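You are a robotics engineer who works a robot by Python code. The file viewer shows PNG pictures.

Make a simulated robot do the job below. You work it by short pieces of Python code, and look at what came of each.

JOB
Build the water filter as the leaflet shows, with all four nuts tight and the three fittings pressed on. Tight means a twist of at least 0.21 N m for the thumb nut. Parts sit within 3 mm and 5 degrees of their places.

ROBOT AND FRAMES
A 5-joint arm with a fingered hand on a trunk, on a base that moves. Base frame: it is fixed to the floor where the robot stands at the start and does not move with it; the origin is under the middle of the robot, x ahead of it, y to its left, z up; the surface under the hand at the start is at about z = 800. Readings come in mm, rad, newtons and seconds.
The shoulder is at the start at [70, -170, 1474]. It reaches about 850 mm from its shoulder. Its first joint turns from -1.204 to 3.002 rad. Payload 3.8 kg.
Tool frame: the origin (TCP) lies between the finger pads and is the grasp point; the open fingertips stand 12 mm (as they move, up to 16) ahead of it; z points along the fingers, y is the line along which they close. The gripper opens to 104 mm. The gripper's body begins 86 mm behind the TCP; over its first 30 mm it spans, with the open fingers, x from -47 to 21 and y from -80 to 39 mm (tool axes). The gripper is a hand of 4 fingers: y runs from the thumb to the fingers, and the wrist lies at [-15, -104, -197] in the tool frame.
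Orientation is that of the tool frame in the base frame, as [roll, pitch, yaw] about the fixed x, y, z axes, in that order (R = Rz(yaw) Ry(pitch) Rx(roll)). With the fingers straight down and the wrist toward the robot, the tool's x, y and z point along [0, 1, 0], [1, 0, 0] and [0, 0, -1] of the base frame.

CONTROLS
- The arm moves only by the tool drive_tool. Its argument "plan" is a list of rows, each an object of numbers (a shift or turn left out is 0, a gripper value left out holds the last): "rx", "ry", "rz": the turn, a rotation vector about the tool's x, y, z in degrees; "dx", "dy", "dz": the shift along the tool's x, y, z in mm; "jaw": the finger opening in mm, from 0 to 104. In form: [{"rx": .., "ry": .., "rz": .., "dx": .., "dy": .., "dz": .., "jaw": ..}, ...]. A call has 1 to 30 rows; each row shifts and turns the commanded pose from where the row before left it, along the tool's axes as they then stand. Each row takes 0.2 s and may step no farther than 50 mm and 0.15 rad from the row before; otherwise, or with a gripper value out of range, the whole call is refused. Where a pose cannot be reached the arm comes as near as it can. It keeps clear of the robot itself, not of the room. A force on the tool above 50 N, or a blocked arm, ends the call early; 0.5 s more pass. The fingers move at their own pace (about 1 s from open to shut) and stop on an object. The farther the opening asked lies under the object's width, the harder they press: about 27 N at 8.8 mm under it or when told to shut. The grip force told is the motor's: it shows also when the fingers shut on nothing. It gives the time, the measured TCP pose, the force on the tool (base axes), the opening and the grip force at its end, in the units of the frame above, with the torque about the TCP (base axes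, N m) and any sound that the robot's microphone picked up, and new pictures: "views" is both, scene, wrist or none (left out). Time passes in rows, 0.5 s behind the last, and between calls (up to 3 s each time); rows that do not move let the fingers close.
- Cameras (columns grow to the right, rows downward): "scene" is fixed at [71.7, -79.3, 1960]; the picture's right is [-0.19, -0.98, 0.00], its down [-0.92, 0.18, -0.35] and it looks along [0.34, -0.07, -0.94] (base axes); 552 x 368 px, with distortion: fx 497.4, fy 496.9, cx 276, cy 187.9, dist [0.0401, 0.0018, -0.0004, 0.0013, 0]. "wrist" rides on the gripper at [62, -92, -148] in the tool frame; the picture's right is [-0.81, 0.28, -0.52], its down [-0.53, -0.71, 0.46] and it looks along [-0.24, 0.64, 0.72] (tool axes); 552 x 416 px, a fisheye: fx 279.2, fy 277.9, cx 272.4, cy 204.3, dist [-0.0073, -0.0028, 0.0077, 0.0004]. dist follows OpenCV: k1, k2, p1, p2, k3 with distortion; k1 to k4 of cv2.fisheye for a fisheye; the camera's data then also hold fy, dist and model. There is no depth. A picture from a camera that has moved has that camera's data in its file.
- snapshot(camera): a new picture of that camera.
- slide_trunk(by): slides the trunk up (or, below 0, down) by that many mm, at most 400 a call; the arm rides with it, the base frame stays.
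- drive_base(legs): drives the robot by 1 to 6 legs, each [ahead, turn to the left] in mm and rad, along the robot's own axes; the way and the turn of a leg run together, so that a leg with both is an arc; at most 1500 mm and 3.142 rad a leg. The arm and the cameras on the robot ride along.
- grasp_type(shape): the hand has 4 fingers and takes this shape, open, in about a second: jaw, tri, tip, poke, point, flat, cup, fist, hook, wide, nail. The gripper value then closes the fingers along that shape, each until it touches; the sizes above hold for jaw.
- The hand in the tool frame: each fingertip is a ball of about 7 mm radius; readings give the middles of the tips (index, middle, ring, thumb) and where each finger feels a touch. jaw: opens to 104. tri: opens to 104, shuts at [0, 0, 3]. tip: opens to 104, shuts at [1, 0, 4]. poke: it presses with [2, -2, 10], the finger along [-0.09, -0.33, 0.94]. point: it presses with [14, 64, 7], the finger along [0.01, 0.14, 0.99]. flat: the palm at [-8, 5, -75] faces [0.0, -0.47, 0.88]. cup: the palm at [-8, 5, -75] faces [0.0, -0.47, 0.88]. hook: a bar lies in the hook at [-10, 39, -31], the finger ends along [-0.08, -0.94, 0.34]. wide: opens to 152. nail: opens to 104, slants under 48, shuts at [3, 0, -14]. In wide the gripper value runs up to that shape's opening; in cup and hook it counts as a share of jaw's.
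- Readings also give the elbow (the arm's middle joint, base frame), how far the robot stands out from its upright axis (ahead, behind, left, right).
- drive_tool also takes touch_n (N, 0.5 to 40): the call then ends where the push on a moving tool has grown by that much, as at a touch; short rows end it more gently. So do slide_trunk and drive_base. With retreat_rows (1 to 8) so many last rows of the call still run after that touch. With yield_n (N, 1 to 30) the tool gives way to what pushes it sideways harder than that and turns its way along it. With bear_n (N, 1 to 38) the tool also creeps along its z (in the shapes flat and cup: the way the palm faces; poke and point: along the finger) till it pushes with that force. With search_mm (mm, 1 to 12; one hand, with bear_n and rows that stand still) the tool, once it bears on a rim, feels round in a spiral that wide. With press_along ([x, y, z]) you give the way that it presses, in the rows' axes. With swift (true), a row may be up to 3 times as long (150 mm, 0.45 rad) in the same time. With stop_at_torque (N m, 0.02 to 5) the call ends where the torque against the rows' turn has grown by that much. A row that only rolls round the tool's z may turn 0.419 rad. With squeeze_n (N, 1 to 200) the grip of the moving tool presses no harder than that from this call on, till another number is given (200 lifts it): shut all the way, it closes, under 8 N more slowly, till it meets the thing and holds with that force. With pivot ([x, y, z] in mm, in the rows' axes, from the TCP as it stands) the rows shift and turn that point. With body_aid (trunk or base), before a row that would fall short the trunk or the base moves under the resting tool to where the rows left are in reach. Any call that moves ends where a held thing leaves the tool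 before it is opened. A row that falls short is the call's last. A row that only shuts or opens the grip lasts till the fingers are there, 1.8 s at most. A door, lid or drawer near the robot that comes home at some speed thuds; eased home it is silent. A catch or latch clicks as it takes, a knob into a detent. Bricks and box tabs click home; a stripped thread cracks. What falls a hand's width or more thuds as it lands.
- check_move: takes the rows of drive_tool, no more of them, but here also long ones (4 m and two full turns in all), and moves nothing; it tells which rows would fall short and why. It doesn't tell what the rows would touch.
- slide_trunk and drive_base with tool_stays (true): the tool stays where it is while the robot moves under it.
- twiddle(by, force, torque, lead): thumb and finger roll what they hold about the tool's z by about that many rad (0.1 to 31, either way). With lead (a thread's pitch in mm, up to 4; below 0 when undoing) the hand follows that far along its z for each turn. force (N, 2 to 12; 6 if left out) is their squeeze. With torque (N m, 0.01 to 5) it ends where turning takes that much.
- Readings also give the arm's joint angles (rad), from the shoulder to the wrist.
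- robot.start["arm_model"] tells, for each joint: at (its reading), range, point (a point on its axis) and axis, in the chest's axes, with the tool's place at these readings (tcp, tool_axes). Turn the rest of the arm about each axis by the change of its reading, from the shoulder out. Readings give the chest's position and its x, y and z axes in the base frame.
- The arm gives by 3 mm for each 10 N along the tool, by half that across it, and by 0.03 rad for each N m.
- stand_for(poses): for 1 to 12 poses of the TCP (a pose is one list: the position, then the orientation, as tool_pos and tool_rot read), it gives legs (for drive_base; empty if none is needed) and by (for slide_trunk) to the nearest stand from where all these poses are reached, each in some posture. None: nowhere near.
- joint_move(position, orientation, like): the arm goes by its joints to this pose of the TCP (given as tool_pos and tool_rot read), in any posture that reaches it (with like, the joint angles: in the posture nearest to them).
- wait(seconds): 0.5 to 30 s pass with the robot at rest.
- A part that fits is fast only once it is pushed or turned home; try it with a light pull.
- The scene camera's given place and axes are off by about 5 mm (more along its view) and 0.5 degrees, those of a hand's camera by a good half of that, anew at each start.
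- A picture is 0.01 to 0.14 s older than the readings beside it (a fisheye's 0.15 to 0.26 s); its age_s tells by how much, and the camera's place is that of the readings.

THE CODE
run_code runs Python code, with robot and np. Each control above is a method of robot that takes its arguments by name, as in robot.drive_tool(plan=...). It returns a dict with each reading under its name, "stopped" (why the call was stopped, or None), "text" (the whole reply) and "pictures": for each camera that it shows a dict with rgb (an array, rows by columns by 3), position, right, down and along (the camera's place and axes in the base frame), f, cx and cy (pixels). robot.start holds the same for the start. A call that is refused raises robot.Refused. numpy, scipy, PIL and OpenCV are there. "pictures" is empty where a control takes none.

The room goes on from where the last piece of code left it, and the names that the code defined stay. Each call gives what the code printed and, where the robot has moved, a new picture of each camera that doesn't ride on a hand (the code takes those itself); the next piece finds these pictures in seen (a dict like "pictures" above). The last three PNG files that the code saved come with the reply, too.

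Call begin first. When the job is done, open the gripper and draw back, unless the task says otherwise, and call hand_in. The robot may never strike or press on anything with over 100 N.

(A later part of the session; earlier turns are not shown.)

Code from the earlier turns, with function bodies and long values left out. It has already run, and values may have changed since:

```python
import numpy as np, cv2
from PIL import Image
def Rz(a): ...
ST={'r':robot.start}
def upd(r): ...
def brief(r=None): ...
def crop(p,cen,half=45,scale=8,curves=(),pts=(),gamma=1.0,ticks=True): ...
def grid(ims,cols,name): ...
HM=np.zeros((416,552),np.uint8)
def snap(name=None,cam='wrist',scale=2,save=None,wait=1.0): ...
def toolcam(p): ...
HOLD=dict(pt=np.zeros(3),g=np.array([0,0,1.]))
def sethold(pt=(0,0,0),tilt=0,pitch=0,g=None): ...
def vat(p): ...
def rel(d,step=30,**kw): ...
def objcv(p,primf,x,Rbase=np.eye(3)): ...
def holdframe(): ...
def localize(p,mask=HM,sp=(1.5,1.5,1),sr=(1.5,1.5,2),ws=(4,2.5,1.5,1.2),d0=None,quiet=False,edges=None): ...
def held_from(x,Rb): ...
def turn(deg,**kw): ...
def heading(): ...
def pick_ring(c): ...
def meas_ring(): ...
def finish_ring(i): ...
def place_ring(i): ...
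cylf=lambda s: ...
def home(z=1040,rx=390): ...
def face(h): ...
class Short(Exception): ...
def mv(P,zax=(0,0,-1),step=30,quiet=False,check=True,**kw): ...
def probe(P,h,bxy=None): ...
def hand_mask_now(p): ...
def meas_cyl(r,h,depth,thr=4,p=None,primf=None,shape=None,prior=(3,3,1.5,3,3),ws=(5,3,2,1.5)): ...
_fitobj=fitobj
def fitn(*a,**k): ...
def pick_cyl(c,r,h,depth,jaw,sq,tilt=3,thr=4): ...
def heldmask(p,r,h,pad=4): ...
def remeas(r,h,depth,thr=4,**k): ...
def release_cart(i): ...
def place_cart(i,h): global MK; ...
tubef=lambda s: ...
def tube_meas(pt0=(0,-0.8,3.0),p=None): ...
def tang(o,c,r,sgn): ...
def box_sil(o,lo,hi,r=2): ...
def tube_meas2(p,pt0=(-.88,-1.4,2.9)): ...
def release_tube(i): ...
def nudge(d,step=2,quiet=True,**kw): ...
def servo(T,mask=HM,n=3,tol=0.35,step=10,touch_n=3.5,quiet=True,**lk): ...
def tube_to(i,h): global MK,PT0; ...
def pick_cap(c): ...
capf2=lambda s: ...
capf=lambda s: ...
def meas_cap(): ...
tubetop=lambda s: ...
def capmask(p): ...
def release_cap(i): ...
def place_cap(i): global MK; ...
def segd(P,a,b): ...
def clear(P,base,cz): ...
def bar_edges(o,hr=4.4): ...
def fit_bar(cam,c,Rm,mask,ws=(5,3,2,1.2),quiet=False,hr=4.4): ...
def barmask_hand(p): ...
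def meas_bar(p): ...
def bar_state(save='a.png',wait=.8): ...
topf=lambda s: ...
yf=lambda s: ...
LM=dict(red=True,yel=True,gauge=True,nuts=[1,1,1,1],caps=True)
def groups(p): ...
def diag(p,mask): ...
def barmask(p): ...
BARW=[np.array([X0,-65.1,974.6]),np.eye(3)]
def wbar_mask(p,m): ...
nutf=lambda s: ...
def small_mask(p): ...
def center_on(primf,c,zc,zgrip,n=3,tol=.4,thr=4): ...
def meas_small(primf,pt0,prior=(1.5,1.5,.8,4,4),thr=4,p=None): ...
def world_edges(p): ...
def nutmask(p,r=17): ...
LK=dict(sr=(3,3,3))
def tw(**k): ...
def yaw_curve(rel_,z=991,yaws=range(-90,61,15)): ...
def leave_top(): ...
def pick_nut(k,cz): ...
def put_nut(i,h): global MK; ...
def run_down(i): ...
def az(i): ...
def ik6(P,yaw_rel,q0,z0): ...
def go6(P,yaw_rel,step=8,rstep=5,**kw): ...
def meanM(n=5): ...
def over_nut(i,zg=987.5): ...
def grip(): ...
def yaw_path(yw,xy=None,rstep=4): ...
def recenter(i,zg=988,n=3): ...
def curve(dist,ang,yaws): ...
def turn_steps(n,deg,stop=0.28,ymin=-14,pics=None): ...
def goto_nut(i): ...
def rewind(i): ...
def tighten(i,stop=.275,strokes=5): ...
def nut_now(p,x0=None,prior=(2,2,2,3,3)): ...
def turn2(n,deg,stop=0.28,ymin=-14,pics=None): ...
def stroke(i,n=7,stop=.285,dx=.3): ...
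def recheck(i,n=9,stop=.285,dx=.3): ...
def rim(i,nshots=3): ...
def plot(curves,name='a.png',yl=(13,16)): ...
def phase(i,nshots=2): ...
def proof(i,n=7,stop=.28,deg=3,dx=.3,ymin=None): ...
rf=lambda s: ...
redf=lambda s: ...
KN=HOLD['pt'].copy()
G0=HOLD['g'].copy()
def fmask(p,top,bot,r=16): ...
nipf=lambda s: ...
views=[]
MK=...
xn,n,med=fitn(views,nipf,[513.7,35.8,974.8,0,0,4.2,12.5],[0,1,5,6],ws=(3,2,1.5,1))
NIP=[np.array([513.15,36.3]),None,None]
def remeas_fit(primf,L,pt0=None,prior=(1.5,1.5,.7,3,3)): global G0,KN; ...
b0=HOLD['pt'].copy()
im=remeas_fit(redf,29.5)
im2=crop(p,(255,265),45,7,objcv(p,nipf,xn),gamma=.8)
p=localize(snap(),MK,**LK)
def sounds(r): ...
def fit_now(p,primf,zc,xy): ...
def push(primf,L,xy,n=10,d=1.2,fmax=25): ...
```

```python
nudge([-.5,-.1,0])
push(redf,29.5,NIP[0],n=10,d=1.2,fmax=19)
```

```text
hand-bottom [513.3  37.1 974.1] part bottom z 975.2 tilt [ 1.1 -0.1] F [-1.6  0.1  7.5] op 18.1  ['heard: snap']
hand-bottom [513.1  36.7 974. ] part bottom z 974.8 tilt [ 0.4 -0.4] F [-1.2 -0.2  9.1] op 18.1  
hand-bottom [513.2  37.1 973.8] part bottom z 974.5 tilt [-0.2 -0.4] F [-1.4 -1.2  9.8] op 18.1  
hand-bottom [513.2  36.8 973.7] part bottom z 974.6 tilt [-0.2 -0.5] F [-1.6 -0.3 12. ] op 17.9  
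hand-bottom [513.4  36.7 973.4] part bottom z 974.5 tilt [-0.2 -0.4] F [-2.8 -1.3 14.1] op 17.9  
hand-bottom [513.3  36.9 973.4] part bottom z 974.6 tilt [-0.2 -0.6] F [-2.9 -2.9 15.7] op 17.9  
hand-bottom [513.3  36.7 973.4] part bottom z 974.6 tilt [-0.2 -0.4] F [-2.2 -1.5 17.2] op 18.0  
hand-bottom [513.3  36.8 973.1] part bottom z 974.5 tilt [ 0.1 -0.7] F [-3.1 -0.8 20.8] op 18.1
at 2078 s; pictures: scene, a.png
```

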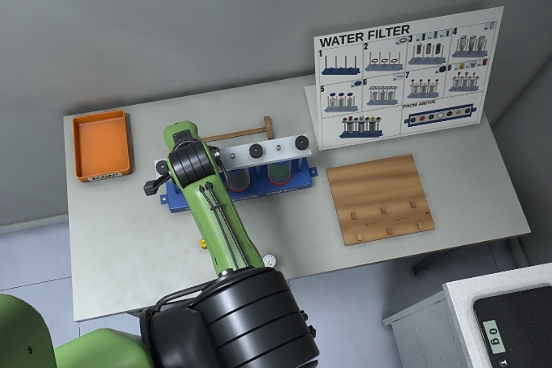

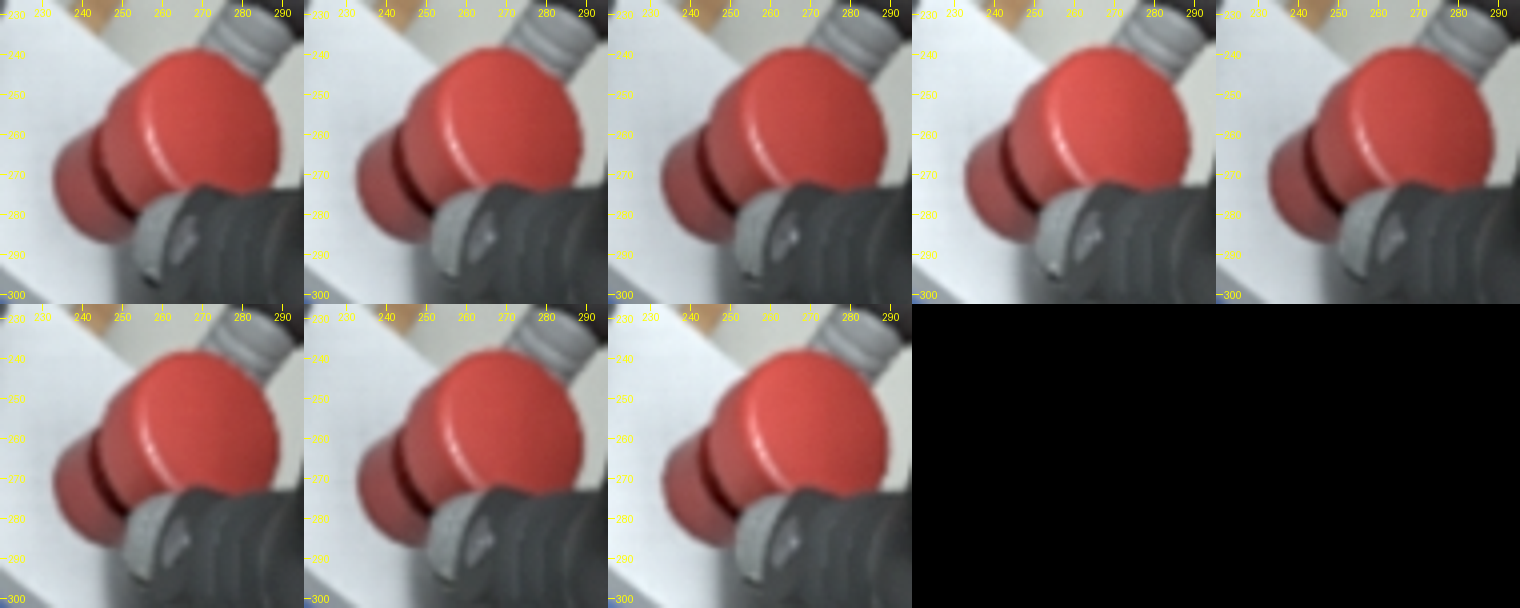

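```python
def unload(primf,L,xy,pull=-2.):
    M,F=meanM(3)
    for k in range(14):
        if F[2]<pull:break
        d=float(np.clip((F[2]-pull)*.33,.6,3));r=nudge([0,0,d],step=d/2);M,F=meanM(3)
        print('F',F.round(1),sounds(r) or '')
    p=localize(snap(wait=0),MK,quiet=True,**LK);x=fit_now(p,primf,974.8+L,xy);print('under pull: part bottom z %.1f'%(x[2]-L))
    nudge([0,0,-.8],step=.4)
def letgo(primf,L,xy,jaw=42):
    upd(robot.drive_tool(plan=[dict(jaw=jaw)]));M,F=meanM(3)
    p=localize(snap(wait=0),MK,quiet=True,**LK);x=fit_now(p,primf,974.8+L,xy);print('free',F,x[:2],'bottom z %.1f'%(x[2]-L),x[3:5])
    im=crop(p,(258,262),45,7,objcv(p,primf,x),gamma=.8)
    r=nudge([0,0,30],step=5,touch_n=4);assert not r['stopped']
    sethold((0.5,0,3.7));return im
unload(redf,29.5,NIP[0]);im=letgo(redf,29.5,NIP[0])
mv((513,36,1050),quiet=True);mv(home(1055),quiet=True)
p=localize(snap(),HM,**LK)
grid([im,crop(p,(513,36,990),45,7)],2,'a.png')
```

```text
F [-2.8  0.7 15.2] 
F [-1.2  0.6 10.2] 
F [-1.5  1.8  5.5] 
F [0.2 2.4 3. ] 
F [0.6 1.2 0.7] 
F [-1.1  1.3 -1.6] 
F [-0.6  1.1 -2.1] 
under pull: part bottom z 974.7
free [-0.067 -0.067  0.167] [513.181  36.11 ] bottom z 974.6 [-0.222 -0.352]
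loc d [-1.514  0.155 -0.567 -1.3    2.631  0.159] n 435 inl 375 med 0.15 | held at [ 415.513   20.848 1055.339] tilt [-0.229 -0.098]
at 2102 s; pictures: scene, a.png
```

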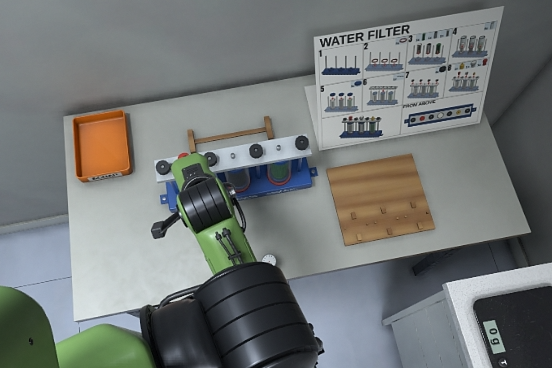

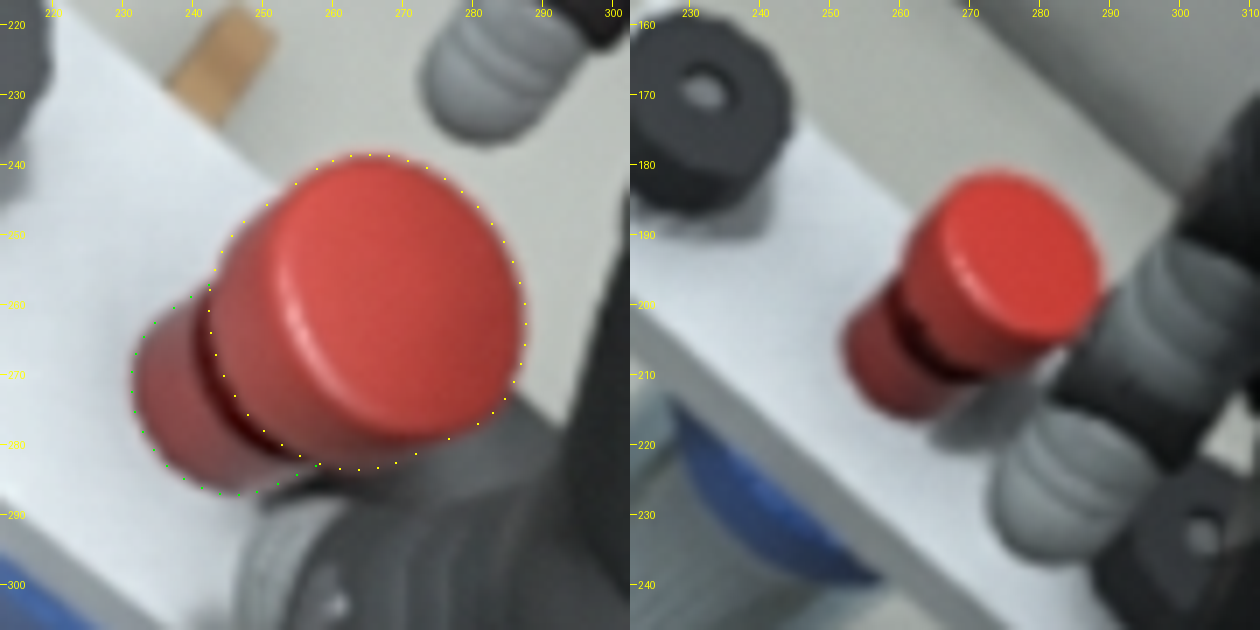

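```python
face(3);LM['gauge']=False
upd(robot.drive_tool(plan=[dict(jaw=50)]))
vs=[]
mv((370,-100,960),quiet=True)
for P in [(370,-130,900),(340,-150,870),(330,-95,880),(305,-102,858)]:
    try:
        mv(P,quiet=True,step=20)
    except Short as e:
        print('short',P,e);continue
    q=localize(snap(),hand_mask_now(snap(wait=0)),**LK);q['mask']=small_mask(q);vs.append(q)
gf=lambda s:[('cyl',s[0],s[1],s[2],'tbs'),('cyl',10.65,0,10,'b')]
x,n,med=fitn(vs,gf,[305.1,-101.9,800,0,0,16.5,20,31],[0,1,5,6,7],ws=(3,2,1.5,1))
grid([crop(q,(305.1,-101.9,818),40,8,objcv(q,gf,x),gamma=1) for q in vs],2,'a.png');brief()
```

```text
heading 3.0 [0.0, 88.4, 1474.1] None
loc d [-0.943  0.382  2.213 -0.462  4.515 -1.379] n 529 inl 469 med 0.17 | held at [ 370.107 -131.584  903.07 ] tilt [-0.416 -0.158]
loc d [-0.418  0.459  0.879 -0.578  2.552 -1.427] n 510 inl 439 med 0.18 | held at [ 338.766 -148.861  869.212] tilt [-0.031  0.047]
loc d [ 0.199  0.147  0.488 -2.57   3.082  0.202] n 530 inl 460 med 0.2 | held at [328.884 -95.203 880.677] tilt [0.066 0.039]
loc d [-0.044 -0.146  0.895 -2.795  2.305 -1.501] n 505 inl 465 med 0.16 | held at [ 303.432 -103.274  858.47 ] tilt [-0.069 -0.133]
[ 304.779 -101.625  800.       0.       0.      15.375   16.771   32.613] n 225 med 0.24
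t 2115.6 pos [304.2, -103.8, 862.5] z [ 0.003 -0.002 -1.   ] yaw -2.2 F [-1.0, 0.3, 0.7] M [0.01, 0.01, 0.03] op 48.9 gf 0.1 q [-0.531  0.145  1.812 -0.639  0.206] cz 1474.1 
   | mean force: [0.07, -0.09, 0.03]
at 2116 s; pictures: scene, a.png
```

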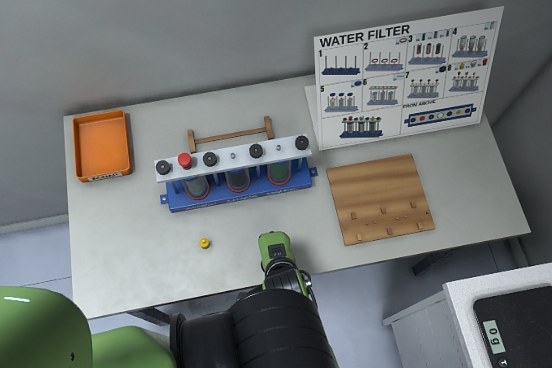

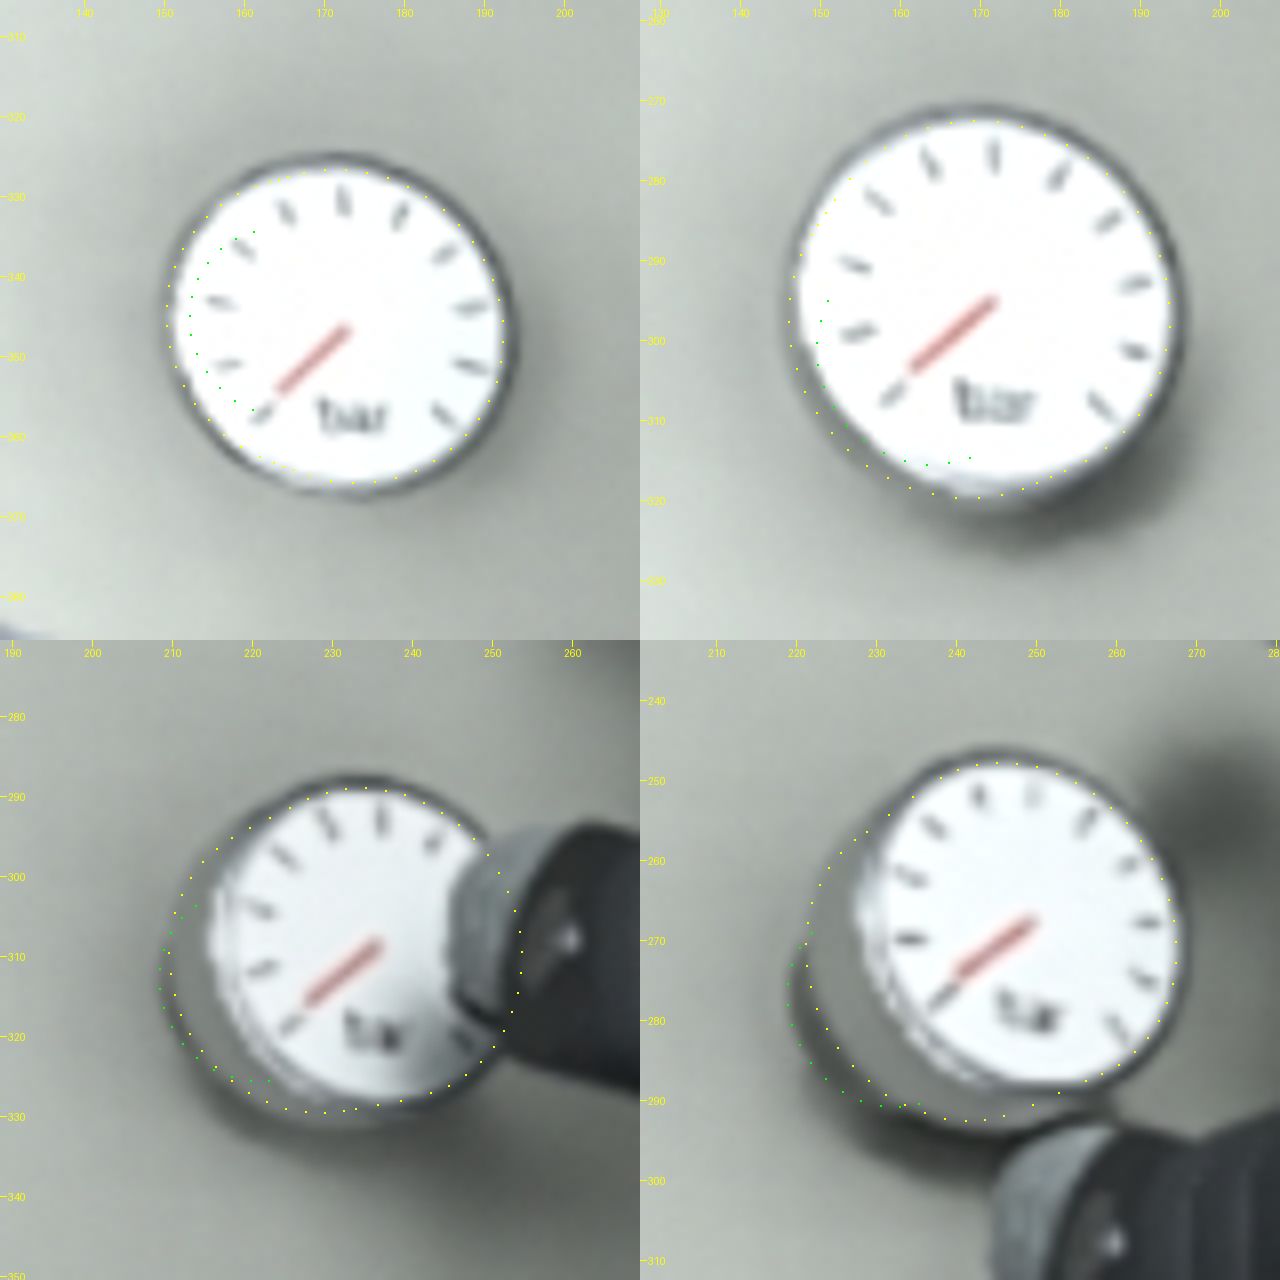

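```python
for P in [(285,-85,850),(270,-70,850)]:
    try:
        mv(P,quiet=True,step=10,touch_n=4)
    except Short as e:
        print('short',P,e);continue
    q=localize(snap(),hand_mask_now(snap(wait=0)),**LK);q['mask']=small_mask(q);vs.append(q)
df=lambda s:[('cyl',s[0],-1,0,'t')]
xd,n,med=fitn(vs,df,[304.8,-101.6,832.6,0,0,15.3],[0,1,2,5],ws=(1.5,1,1),thr=10)
gf=lambda s:[('cyl',s[0],s[1],s[2],'tbs'),('cyl',10.65,0,10,'b')]
x,n,med=fitn(vs,gf,[xd[0],xd[1],800,0,0,16.8,19,31.5],[5,6,7],ws=(1.2,1,1),thr=2.5)
grid([crop(q,(305.1,-101.9,818),40,7,objcv(q,gf,x)+objcv(q,df,xd),gamma=.8) for q in vs[1:]],3,'a.png');brief()
```

```text
loc d [-0.109 -1.113  0.031 -2.129  2.527 -0.186] n 528 inl 469 med 0.17 | held at [283.803 -84.095 849.361] tilt [-0.13   0.081]
loc d [-0.953 -1.039  0.411 -2.027  2.824 -1.218] n 536 inl 481 med 0.17 | held at [269.27  -70.865 850.051] tilt [-0.118 -0.203]
[ 304.736 -101.592  832.832    0.       0.      15.366] n 115 med 0.16
[ 304.736 -101.592  800.       0.       0.      16.151   19.01    30.417] n 317 med 0.39
t 2120.4 pos [271.4, -71.4, 853.7] z [-0.002 -0.001 -1.   ] yaw 1.5 F [-0.2, -0.1, 0.0] M [0.0, 0.01, 0.03] op 48.9 gf 0.0 q [-0.606  0.054  1.819 -0.569  0.07 ] cz 1474.1 
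   | mean force: [-0.11, 0.12, 0.13]
at 2120 s; pictures: scene, a.png
```

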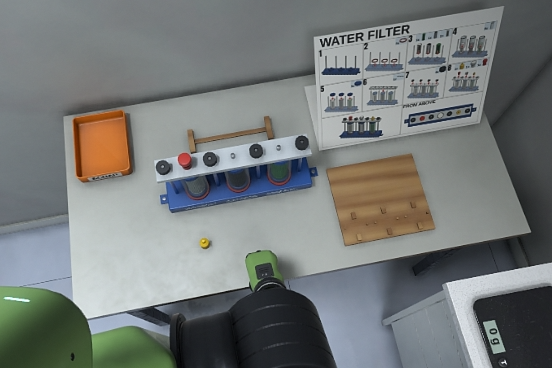

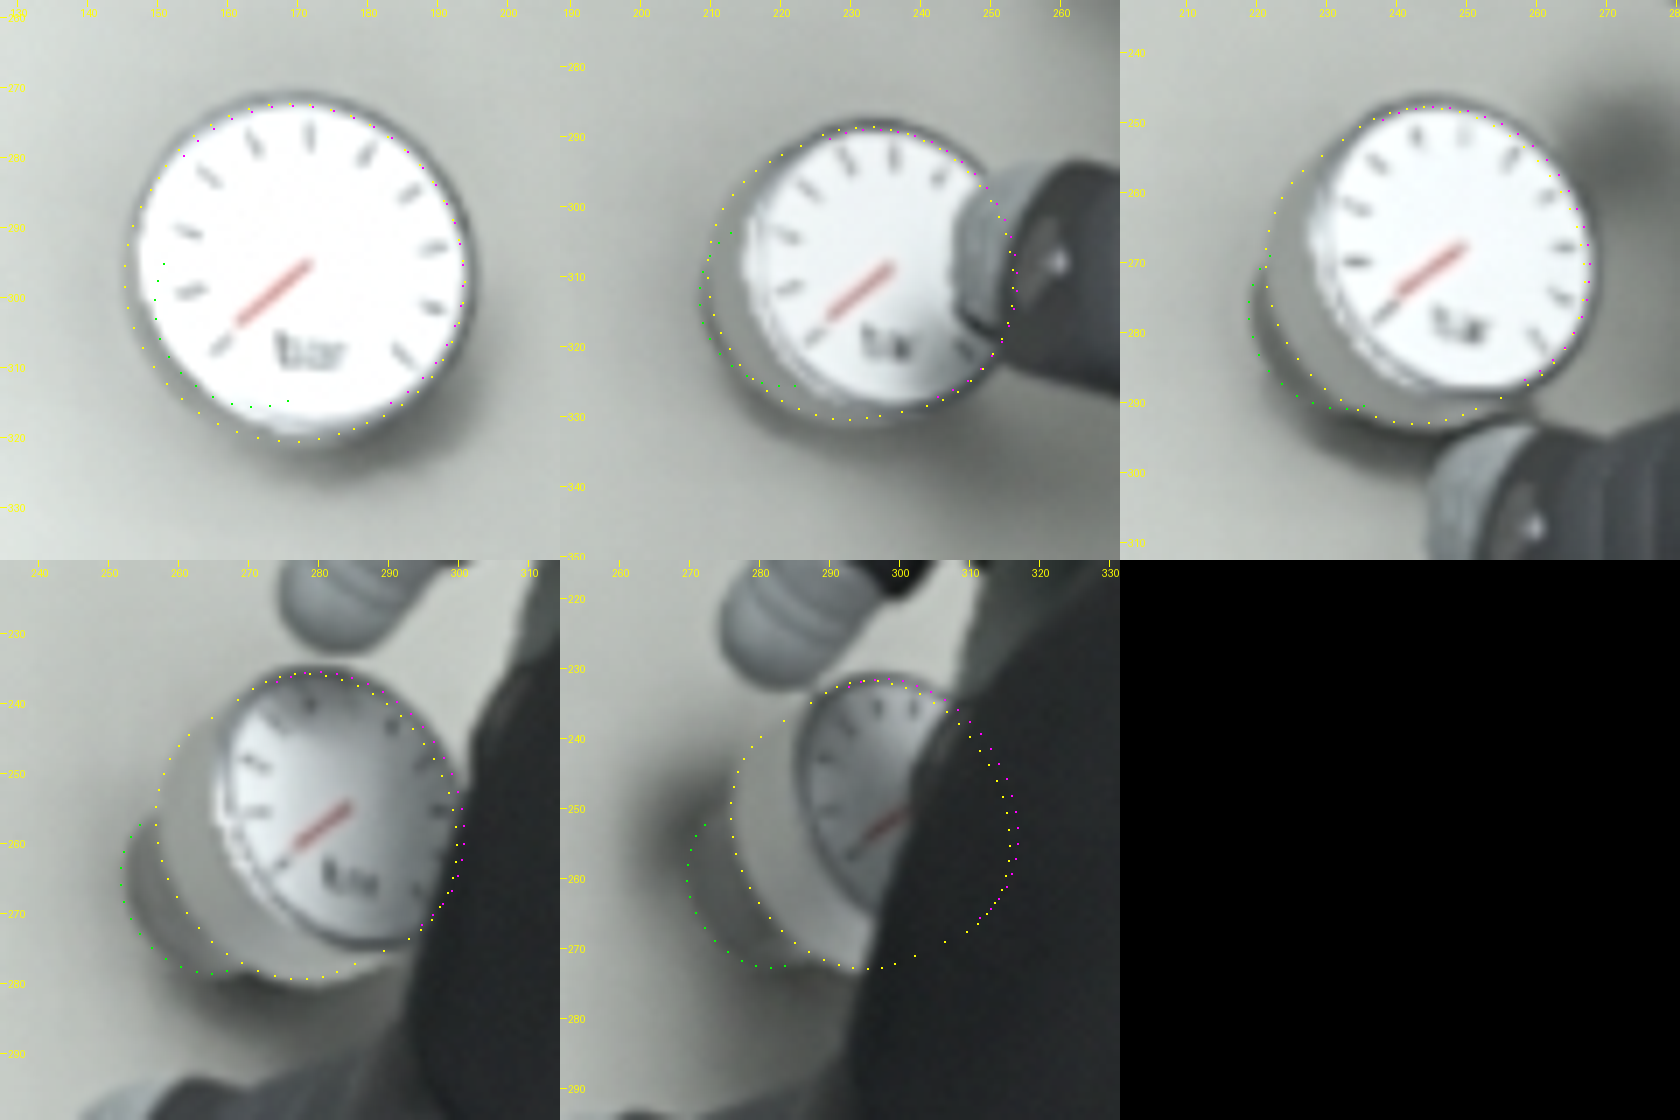

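```python
gf2=lambda s:[('cyl',s[0],s[1],31.5,'bs')]
x,n,med=fitn(vs[2:],gf2,[xd[0],xd[1],800,0,0,16.8,20.3],[5,6],ws=(1.5,1,1),thr=2.5)
RG,ZG=x[5],x[6]
gaugef=lambda s:[('cyl',15.37,5.5,6.5,'t'),('cyl',RG,ZG-26.3,5.2,'bs'),('cyl',10.65,-26.3,-16,'b')]
c=xd[:2].copy()
mv((c[0],c[1],852),step=10,quiet=True,touch_n=4)
p=localize(snap(),hand_mask_now(snap(wait=0)),**LK);v=vat(p)
rel([c[0]-v[0],c[1]-v[1],843-v[2]],step=4,quiet=True,touch_n=4)
p=localize(snap(),hand_mask_now(snap(wait=0)),**LK);v=vat(p)
r=rel([c[0]-v[0],c[1]-v[1],826.3-v[2]],step=3,touch_n=4,quiet=True);assert not r['stopped']
p=servo((c[0],c[1],826.3),nutmask(p,19),n=3,step=2,tol=.4,**LK)
xx,n,med=fitn([p],gaugef,[c[0],c[1],826.3,0,0,0],[0,1,2],ws=(1.5,1.2,1),mask=small_mask(p),prior=[2,2,.7],thr=3)
crop(p,(265,262),45,8,objcv(p,gaugef,xx),gamma=.8).save('a.png');print(xx[:3]-vat(p))
```

```text
[ 304.736 -101.592  800.       0.       0.      16.824   20.461] n 99 med 0.23
loc d [-0.099  0.208  1.255 -2.77   3.281 -2.54 ] n 509 inl 460 med 0.17 | held at [ 303.097 -101.803  852.163] tilt [-0.308 -0.243]
loc d [-2.152  0.673  0.546 -0.208  1.67   0.43 ] n 507 inl 441 med 0.16 | held at [ 304.133 -101.624  843.3  ] tilt [-0.327 -0.217]
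loc d [-1.057 -0.199 -0.116 -0.513  1.092 -0.017] n 487 inl 404 med 0.2 | held at [ 305.371 -101.741  825.839] tilt [0.335 0.093]
loc d [-1.053 -0.507  0.018  0.266  2.157 -0.829] n 481 inl 403 med 0.2 | held at [ 304.327 -101.56   826.608] tilt [0.356 0.092]
loc d [-0.794 -0.276  0.281 -0.653  1.371 -0.635] n 488 inl 407 med 0.19 | held at [ 305.411 -100.885  826.529] tilt [0.355 0.127]
loc d [-1.085 -0.054 -0.097  0.776  2.349 -0.113] n 482 inl 409 med 0.2 | held at [ 304.286 -101.707  826.482] tilt [0.351 0.096]
[ 304.996 -101.876  825.762    0.       0.       0.   ] n 68 med 0.17
[ 0.711 -0.169 -0.72 ]
at 2132 s; pictures: scene, a.png
```

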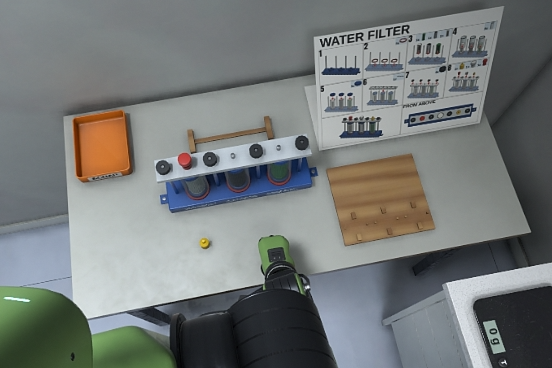

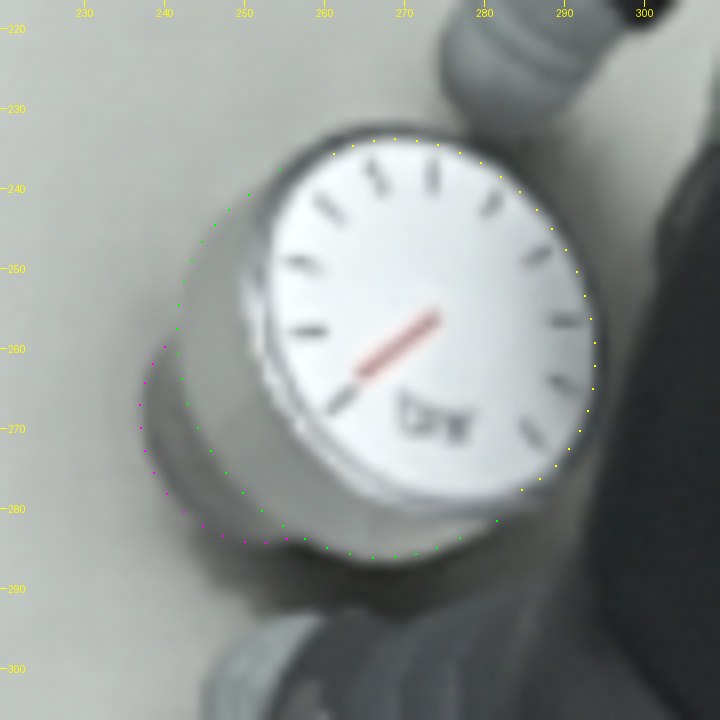

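```python
upd(robot.drive_tool(plan=[dict(jaw=0)],squeeze_n=12));upd(robot.wait(seconds=.7));brief()
assert 24<ST['r']['opening']<36
rel([0,0,16],step=4,quiet=True);mv((330,-110,880),step=15,quiet=True);mv((380,-95,900),step=15)
def meas2(primf,L,pt0,prior=(2,2,.7,3,3),ws=(3,2,1.5,1.2,1),thr=3,n=3,g0=(0,0,1)):
    global KN,G0
    xs=[]
    for k in range(n):
        p=snap(wait=.7 if k==0 else 0);tc=toolcam(p);sethold(pt0,g=g0);Rb=holdframe()
        x,nn,med=fitn([tc],primf,np.r_[pt0,0,0,0],range(5),mask=small_mask(p),Rbase=Rb,ws=ws,prior=list(prior),thr=thr);xs.append(x)
    x=np.median(xs,0);held_from(x,Rb);KN=HOLD['pt'].copy();G0=HOLD['g'].copy();sethold(KN+L*G0,g=G0);print('bottom',HOLD['pt'])
    return crop(tc,(265,262),45,8,objcv(tc,primf,x,Rb),gamma=.8)
im=meas2(gaugef,26.3,np.array([1.5,-1.8,4.0]));im.save('a.png')
```

```text
t 2134.2 pos [305.2, -102.5, 830.8] z [ 0.007  0.002 -1.   ] yaw -1.9 F [-0.2, 0.9, 0.2] M [0.02, -0.01, 0.01] op 27.5 gf 11.8 q [-0.492  0.126  1.67  -0.529  0.185] cz 1474.1 
   | mean force: [0.31, -0.11, 0.24]
   | touch: [[1.2, 15.6, 4.2], -, -, [1.3, -17.1, 3.3]]
t 2137.8 pos [379.8, -96.1, 903.8] z [ 0.003 -0.001 -1.   ] yaw -3.7 F [-0.1, 0.0, -0.2] M [0.03, 0.01, 0.01] op 27.5 gf 12.5 q [-0.353  0.131  1.866 -0.871  0.199] cz 1473.2 
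   | touch: [[0.6, 16.3, 4.7], -, -, [1.1, -17.0, 3.5]]
[ 0.487 -0.741  4.926 -0.277 -0.158  0.   ] n 42 med 0.17
[ 0.452 -0.703  4.955 -0.303  0.1    0.   ] n 42 med 0.14
[ 0.524 -0.847  4.851 -0.482 -0.15   0.   ] n 41 med 0.14
{'pt': array([ 0.487, -0.741,  4.926]), 'g': array([-0.005,  0.003,  1.   ])}
bottom [ 0.348 -0.672 31.226]
at 2138 s; pictures: scene, a.png
```

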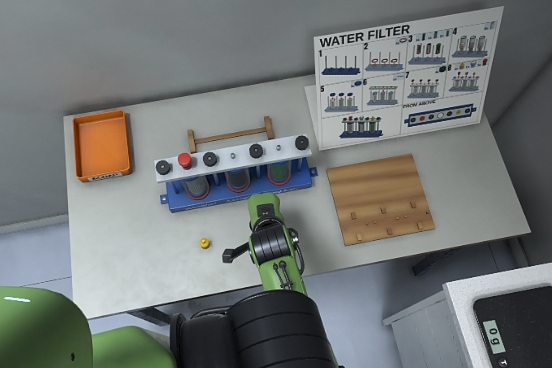

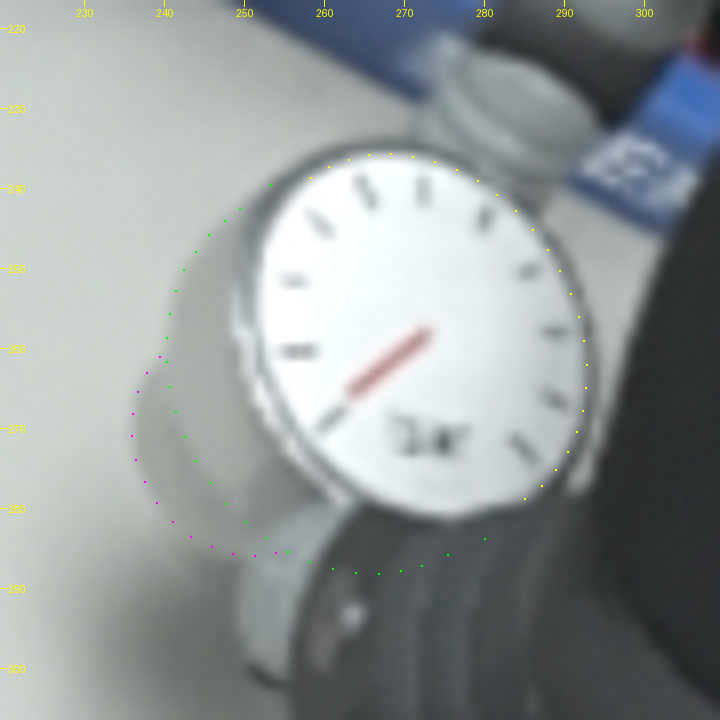

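```python
def hover_meas(i,h,guess,primf,L,r=19.5):
    global MK
    mv(home(1022),quiet=True);face(h)
    Rh=Rz(np.radians(h));views=[]
    for d in [(-52,0),(0,0),(10,-8)]:
        P=np.r_[guess,1024]+Rh@np.r_[d,0]
        mv(P,quiet=True);p=snap();MK=fmask(p,KN,HOLD['pt'],r);p=localize(p,MK,**LK);p['mask']=small_mask(p);views.append(p)
    xs=[]
    for q in views:
        try:xs.append(fitn([q],nipf,[guess[0],guess[1],974.8,0,0,4.04,12.4],[0,1],ws=(2.5,1.5,1))[0])
        except Exception as e:print('nofit',e);xs.append(np.array([guess[0],guess[1],974.8,0,0,4.04,12.4]))
    ims=[crop(q,(*guess,981),24,10,objcv(q,nipf,x)) for q,x in zip(views,xs)]
    return xs,ims
xs,ims=hover_meas(1,0,(513.4,-63.8),gaugef,26.3)
im=meas2(gaugef,26.3,KN,prior=(1.5,1.5,.5,2,2),ws=(2,1.5,1.2,1))
grid(ims,3,'a.png');im.save('b.png')
```

```text
heading -0.2 [-0.5, 88.3, 1473.8] None
loc d [ 0.139  0.677  0.242  0.367 -0.456  0.463] n 408 inl 361 med 0.14 | held at [ 462.14   -62.475 1022.332] tilt [-0.125 -0.05 ]
loc d [-0.676  1.693 -0.162 -0.478 -2.561  0.745] n 403 inl 335 med 0.18 | held at [ 512.04   -64.065 1024.945] tilt [ 0.204 -0.058]
loc d [-1.386  0.913  0.314 -1.432 -0.147 -0.317] n 359 inl 293 med 0.16 | held at [ 522.783  -73.605 1024.891] tilt [ 0.086 -0.101]
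[513.577 -63.813 974.8     0.      0.      4.04   12.4  ] n 20 med 0.11
[513.369 -63.999 974.8     0.      0.      4.04   12.4  ] n 22 med 0.25
[513.473 -64.189 974.8     0.      0.      4.04   12.4  ] n 22 med 0.19
[ 0.623 -0.858  5.096 -0.724 -0.017  0.   ] n 39 med 0.12
[ 0.596 -0.797  5.136 -0.639  0.042  0.   ] n 40 med 0.12
[ 0.595 -0.825  5.121 -0.75   0.141  0.   ] n 40 med 0.15
{'pt': array([ 0.596, -0.825,  5.121]), 'g': array([-0.013, -0.001,  1.   ])}
bottom [ 0.264 -0.844 31.418]
at 2147 s; pictures: scene, a.png, b.png
```

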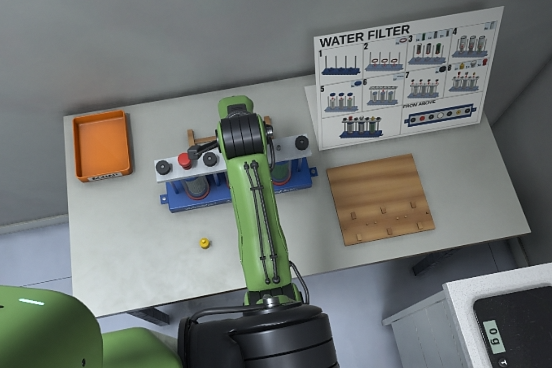

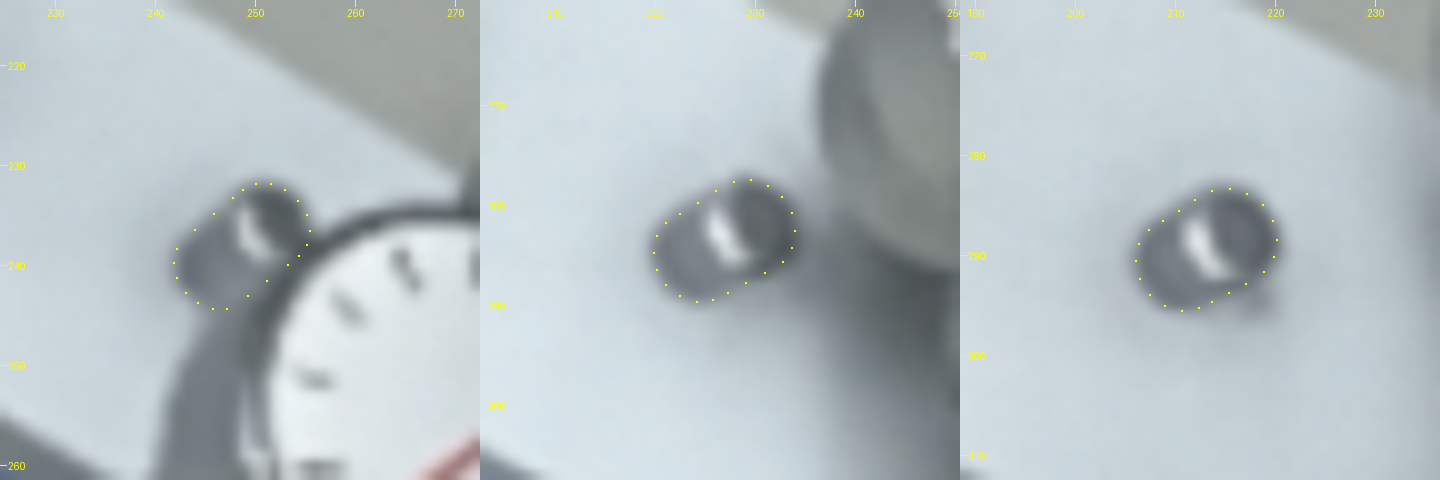

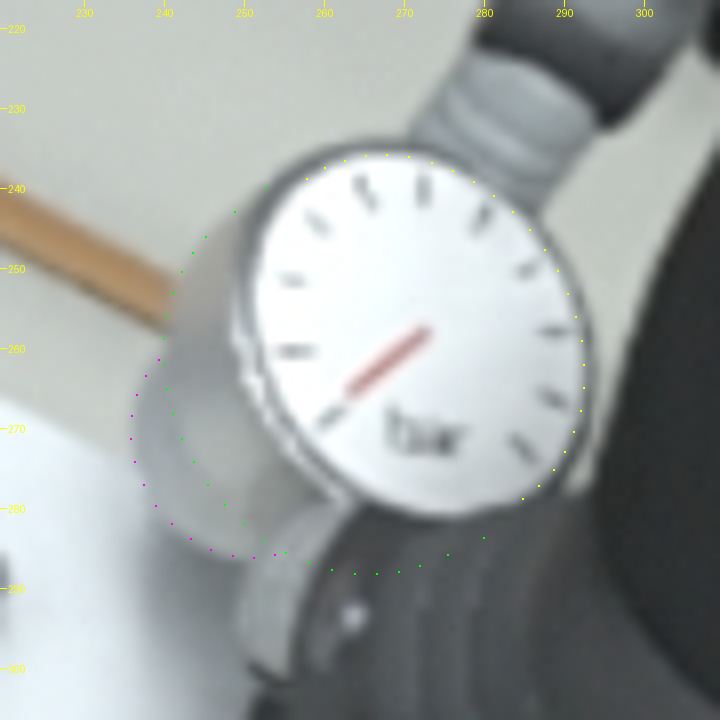

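```python
NIP[1]=np.array([513.45,-64.0]);sethold((0.4,-0.95,31.1),g=(-0.008,0,1))
mv((*NIP[1],1012),quiet=True,step=10)
p=servo((*NIP[1],1003),MK,n=1,step=4,tol=.45,**LK)
p=servo((*NIP[1],991),MK,n=5,step=3,tol=.35,**LK)
xn1=np.array([*NIP[1],974.8,0,0,4.04,12.4])
im2=crop(p,(258,265),45,7,objcv(p,nipf,xn1),gamma=.8)
r=nudge([0,0,-17],step=.8,touch_n=3,quiet=False)
p=localize(snap(),MK,**LK);print(meanM(5))
grid([im2,crop(p,(258,265),45,7,objcv(p,nipf,xn1),gamma=.8)],2,'a.png')
```

```text
loc d [-1.243  0.619  0.706 -2.611 -1.813 -0.46 ] n 401 inl 330 med 0.18 | held at [ 510.549  -63.578 1013.215] tilt [-0.024 -0.005]
loc d [-1.596  1.234  0.506 -1.519 -1.291 -2.074] n 413 inl 348 med 0.18 | held at [ 513.855  -64.817 1002.192] tilt [-0.022  0.003]
loc d [-1.586  1.359  0.462 -1.678 -1.236 -2.459] n 410 inl 343 med 0.18 | held at [ 513.832  -64.753 1002.253] tilt [-0.025 -0.006]
loc d [-0.498  1.063  0.711 -1.789 -1.921  0.617] n 414 inl 339 med 0.19 | held at [513.1   -63.6   991.341] tilt [-0.046 -0.171]
loc d [ 0.528  1.214  0.37  -2.173 -0.923 -0.866] n 413 inl 332 med 0.2 | held at [514.161 -63.795 991.269] tilt [-0.031 -0.208]
loc d [-1.106  1.459  0.627 -2.209 -1.083 -0.449] n 420 inl 342 med 0.2 | held at [513.255 -63.883 990.589] tilt [-0.037 -0.258]
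t 2161.1 pos [515.5, -65.4, 1005.5] z [-0.002  0.004 -1.   ] yaw -0.2 F [0.5, -0.2, 0.8] M [-0.01, 0.01, -0.01] op 23.8 gf 12.0 q [ 0.101 -0.002  1.799 -1.255  0.002] cz 1473.4 STOP: stopped in row 22: the force on the tool changed by as much as was asked; the commanded pose now lies on the row's line, as far along as the tool got
   | touch: [[-0.1, 15.1, 4.5], -, -, [0.1, -17.4, 3.3]]
   | heard: snap
   | stopped in row 22: the force on the tool changed by as much as was asked; the commanded pose now lies on the row's line, as far along as the tool got
loc d [-0.948  0.025  0.619 -1.179 -1.667  0.034] n 424 inl 340 med 0.19 | held at [513.6   -65.178 974.17 ] tilt [ 0.04  -0.251]
(array([ 0.01, -0.02, -0.03]), array([ 1.1 , -2.38,  1.04]))
at 2165 s; pictures: scene, a.png
```

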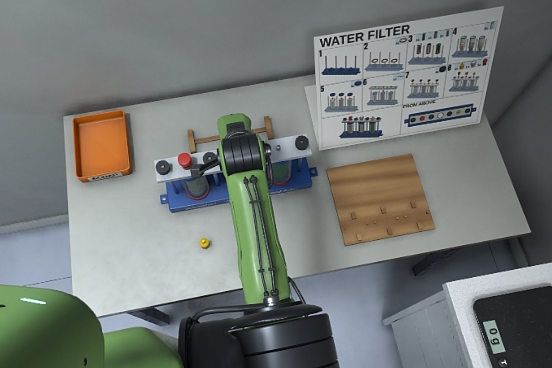

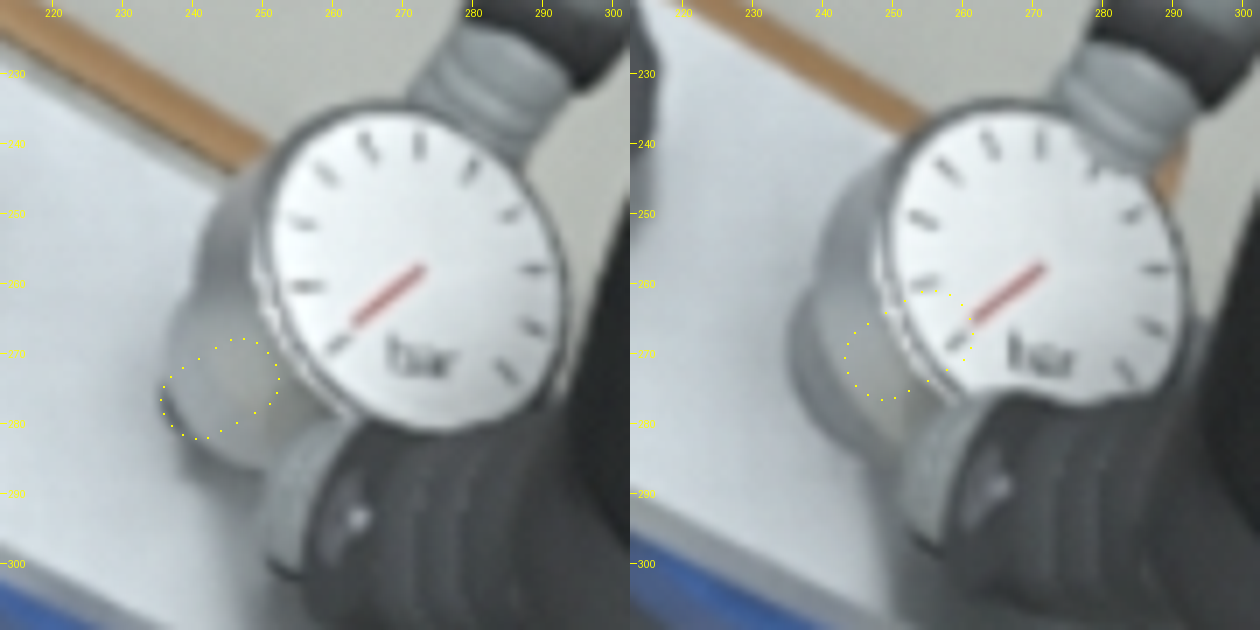

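```python
def fit_now(p,primf,zc,xy,ws=(2,1.5,1.2,1)):
    return _fitobj([p],primf,np.r_[xy,zc,0,0,0],range(5),ws=ws,mask=small_mask(p),prior=[.4,.4,3,2,2],quiet=True,thr=3)
nudge([0,.6,0])
upd(robot.drive_tool(plan=[dict(jaw=0)],squeeze_n=22));print(meanM(3));brief()
push(gaugef,26.3,NIP[1],n=8,d=1.4,fmax=13)
```

```text
(array([ 0.023, -0.1  , -0.063]), array([ 0.833, -3.767,  0.6  ]))
t 2167.1 pos [514.9, -66.4, 1005.4] z [ 0.002  0.006 -1.   ] yaw -0.2 F [0.3, -3.6, 0.3] M [0.02, -0.14, -0.09] op 19.4 gf 22.5 q [ 0.098 -0.003  1.803 -1.253  0.002] cz 1473.6 
   | mean force: [0.5, -3.97, 0.55]
   | touch: [[0.6, 15.7, 3.7], -, -, [-1.3, -17.2, 1.7]]
hand-bottom [513.7 -65.6 974.3] part bottom z 973.7 tilt [ 0.3 -0.6] F [ 0.3 -4.9  2.4] op 19.5  
hand-bottom [513.9 -66.  974.1] part bottom z 973.8 tilt [ 0.5 -0.7] F [-0.4 -6.8  4.4] op 19.7  
hand-bottom [513.9 -65.9 973.9] part bottom z 973.7 tilt [ 0.4 -0.5] F [ 0.1 -7.8  7.6] op 19.7  
hand-bottom [514.  -66.  973.8] part bottom z 973.7 tilt [ 0.3 -0.4] F [-0.2 -8.2  8.3] op 20.1
at 2175 s; pictures: scene, a.png
```

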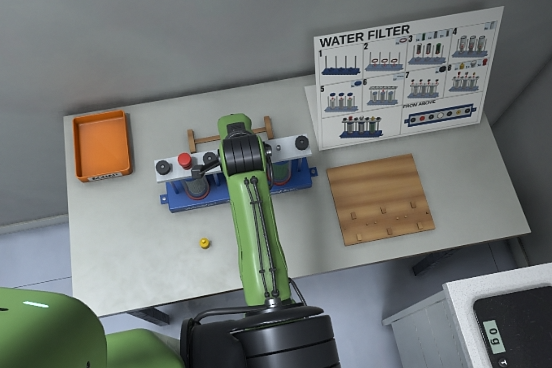

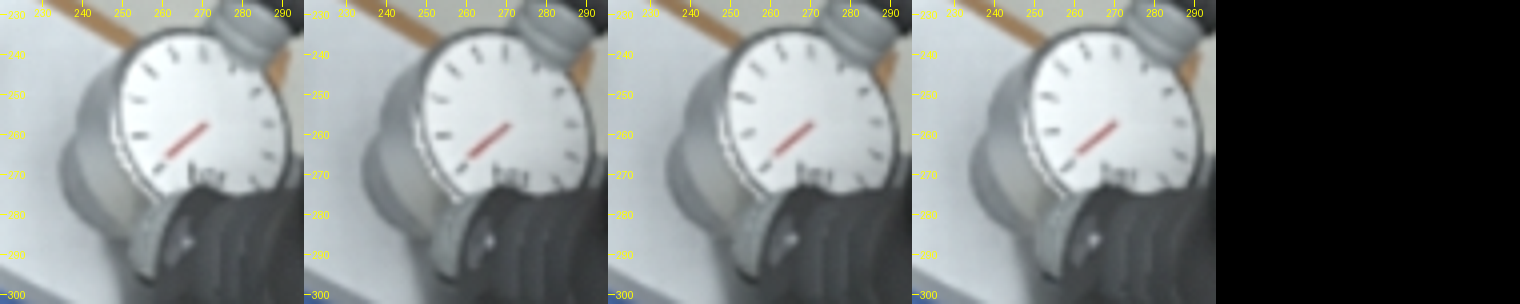

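```python
upd(robot.drive_tool(plan=[dict(jaw=0)],squeeze_n=12))
nudge([0,2,1.5],step=.8);print(meanM(3))
unload(gaugef,26.3,NIP[1],pull=-2.5);im=letgo(gaugef,26.3,NIP[1],jaw=50)
mv((513,-64,1050),quiet=True);mv(home(1055),quiet=True)
p=localize(snap(),HM,**LK)
grid([im,crop(p,(513,-64,990),45,7)],2,'a.png')
```

```text
(array([-0.03 ,  0.007,  0.05 ]), array([-0.433, -9.533,  5.833]))
F [ 0.2 -8.3  2.7] 
F [ 0.1 -7.7 -0.4] 
F [ 1.  -7.2 -0.1] 
F [ 1.9 -6.8 -2.8] 
under pull: part bottom z 973.8
free [ 0.4    0.333 -0.067] [513.731 -64.372] bottom z 973.7 [ 0.155 -0.323]
loc d [-1.516  0.44   0.502  0.236  0.8   -0.373] n 522 inl 486 med 0.15 | held at [ 391.339  -76.708 1056.199] tilt [-0.343 -0.181]
at 2198 s; pictures: scene, a.png
```

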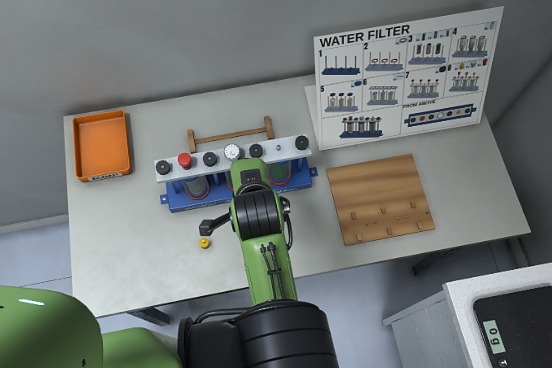

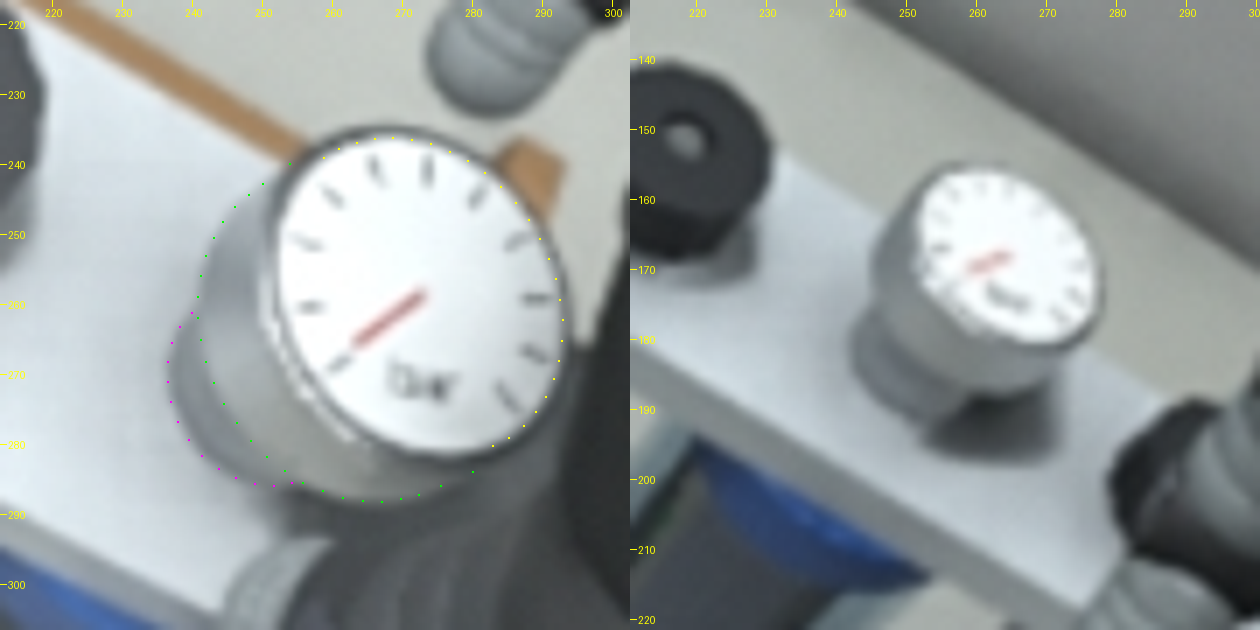

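```python
face(20);LM['yel']=False
upd(robot.drive_tool(plan=[dict(jaw=38)]))
vs=[]
mv((385,35,960),quiet=True)
for P in [(385,20,890),(350,50,865),(380.5,39.7,852)]:
    mv(P,quiet=True,step=20)
    q=localize(snap(),hand_mask_now(snap(wait=0)),**LK);q['mask']=small_mask(q);vs.append(q)
yf2=lambda s:[('cyl',s[0],0,s[1],'tbs'),('cyl',s[2],s[1]+4,s[3],'ts')]
x,n,med=fitn(vs,yf2,[380.5,39.7,800,0,0,10.7,21,3.2,31],[0,1,5,6],ws=(3,2,1.5,1))
grid([crop(q,(380.5,39.7,815),30,10,objcv(q,yf2,x),gamma=1) for q in vs],3,'a.png');brief()
```

```text
heading 20.1 [-0.2, 87.1, 1474.1] None
loc d [-2.139  0.303  1.607  0.554  1.921 -0.019] n 245 inl 215 med 0.13 | held at [384.542  20.469 890.417] tilt [0.024 0.084]
loc d [-1.175  0.639  0.855 -0.325  2.699 -1.742] n 182 inl 164 med 0.08 | held at [348.242  49.251 865.369] tilt [-0.076  0.162]
loc d [-2.116  0.539  0.731  1.257  1.915 -2.905] n 220 inl 201 med 0.1 | held at [378.835  39.429 852.55 ] tilt [ 0.021 -0.102]
[379.751  39.595 800.      0.      0.     10.845  21.029   3.2    31.   ] n 155 med 0.21
t 2208.4 pos [381.3, 38.1, 856.5] z [ 0.001 -0.002 -1.   ] yaw 17.5 F [-0.2, 0.3, -0.4] M [-0.01, -0.02, 0.01] op 38.9 gf 0.1 q [-0.394  0.054  1.726 -0.686  0.08 ] cz 1474.0 
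   | mean force: [0.03, -0.23, 0.06]
at 2208 s; pictures: scene, a.png
```

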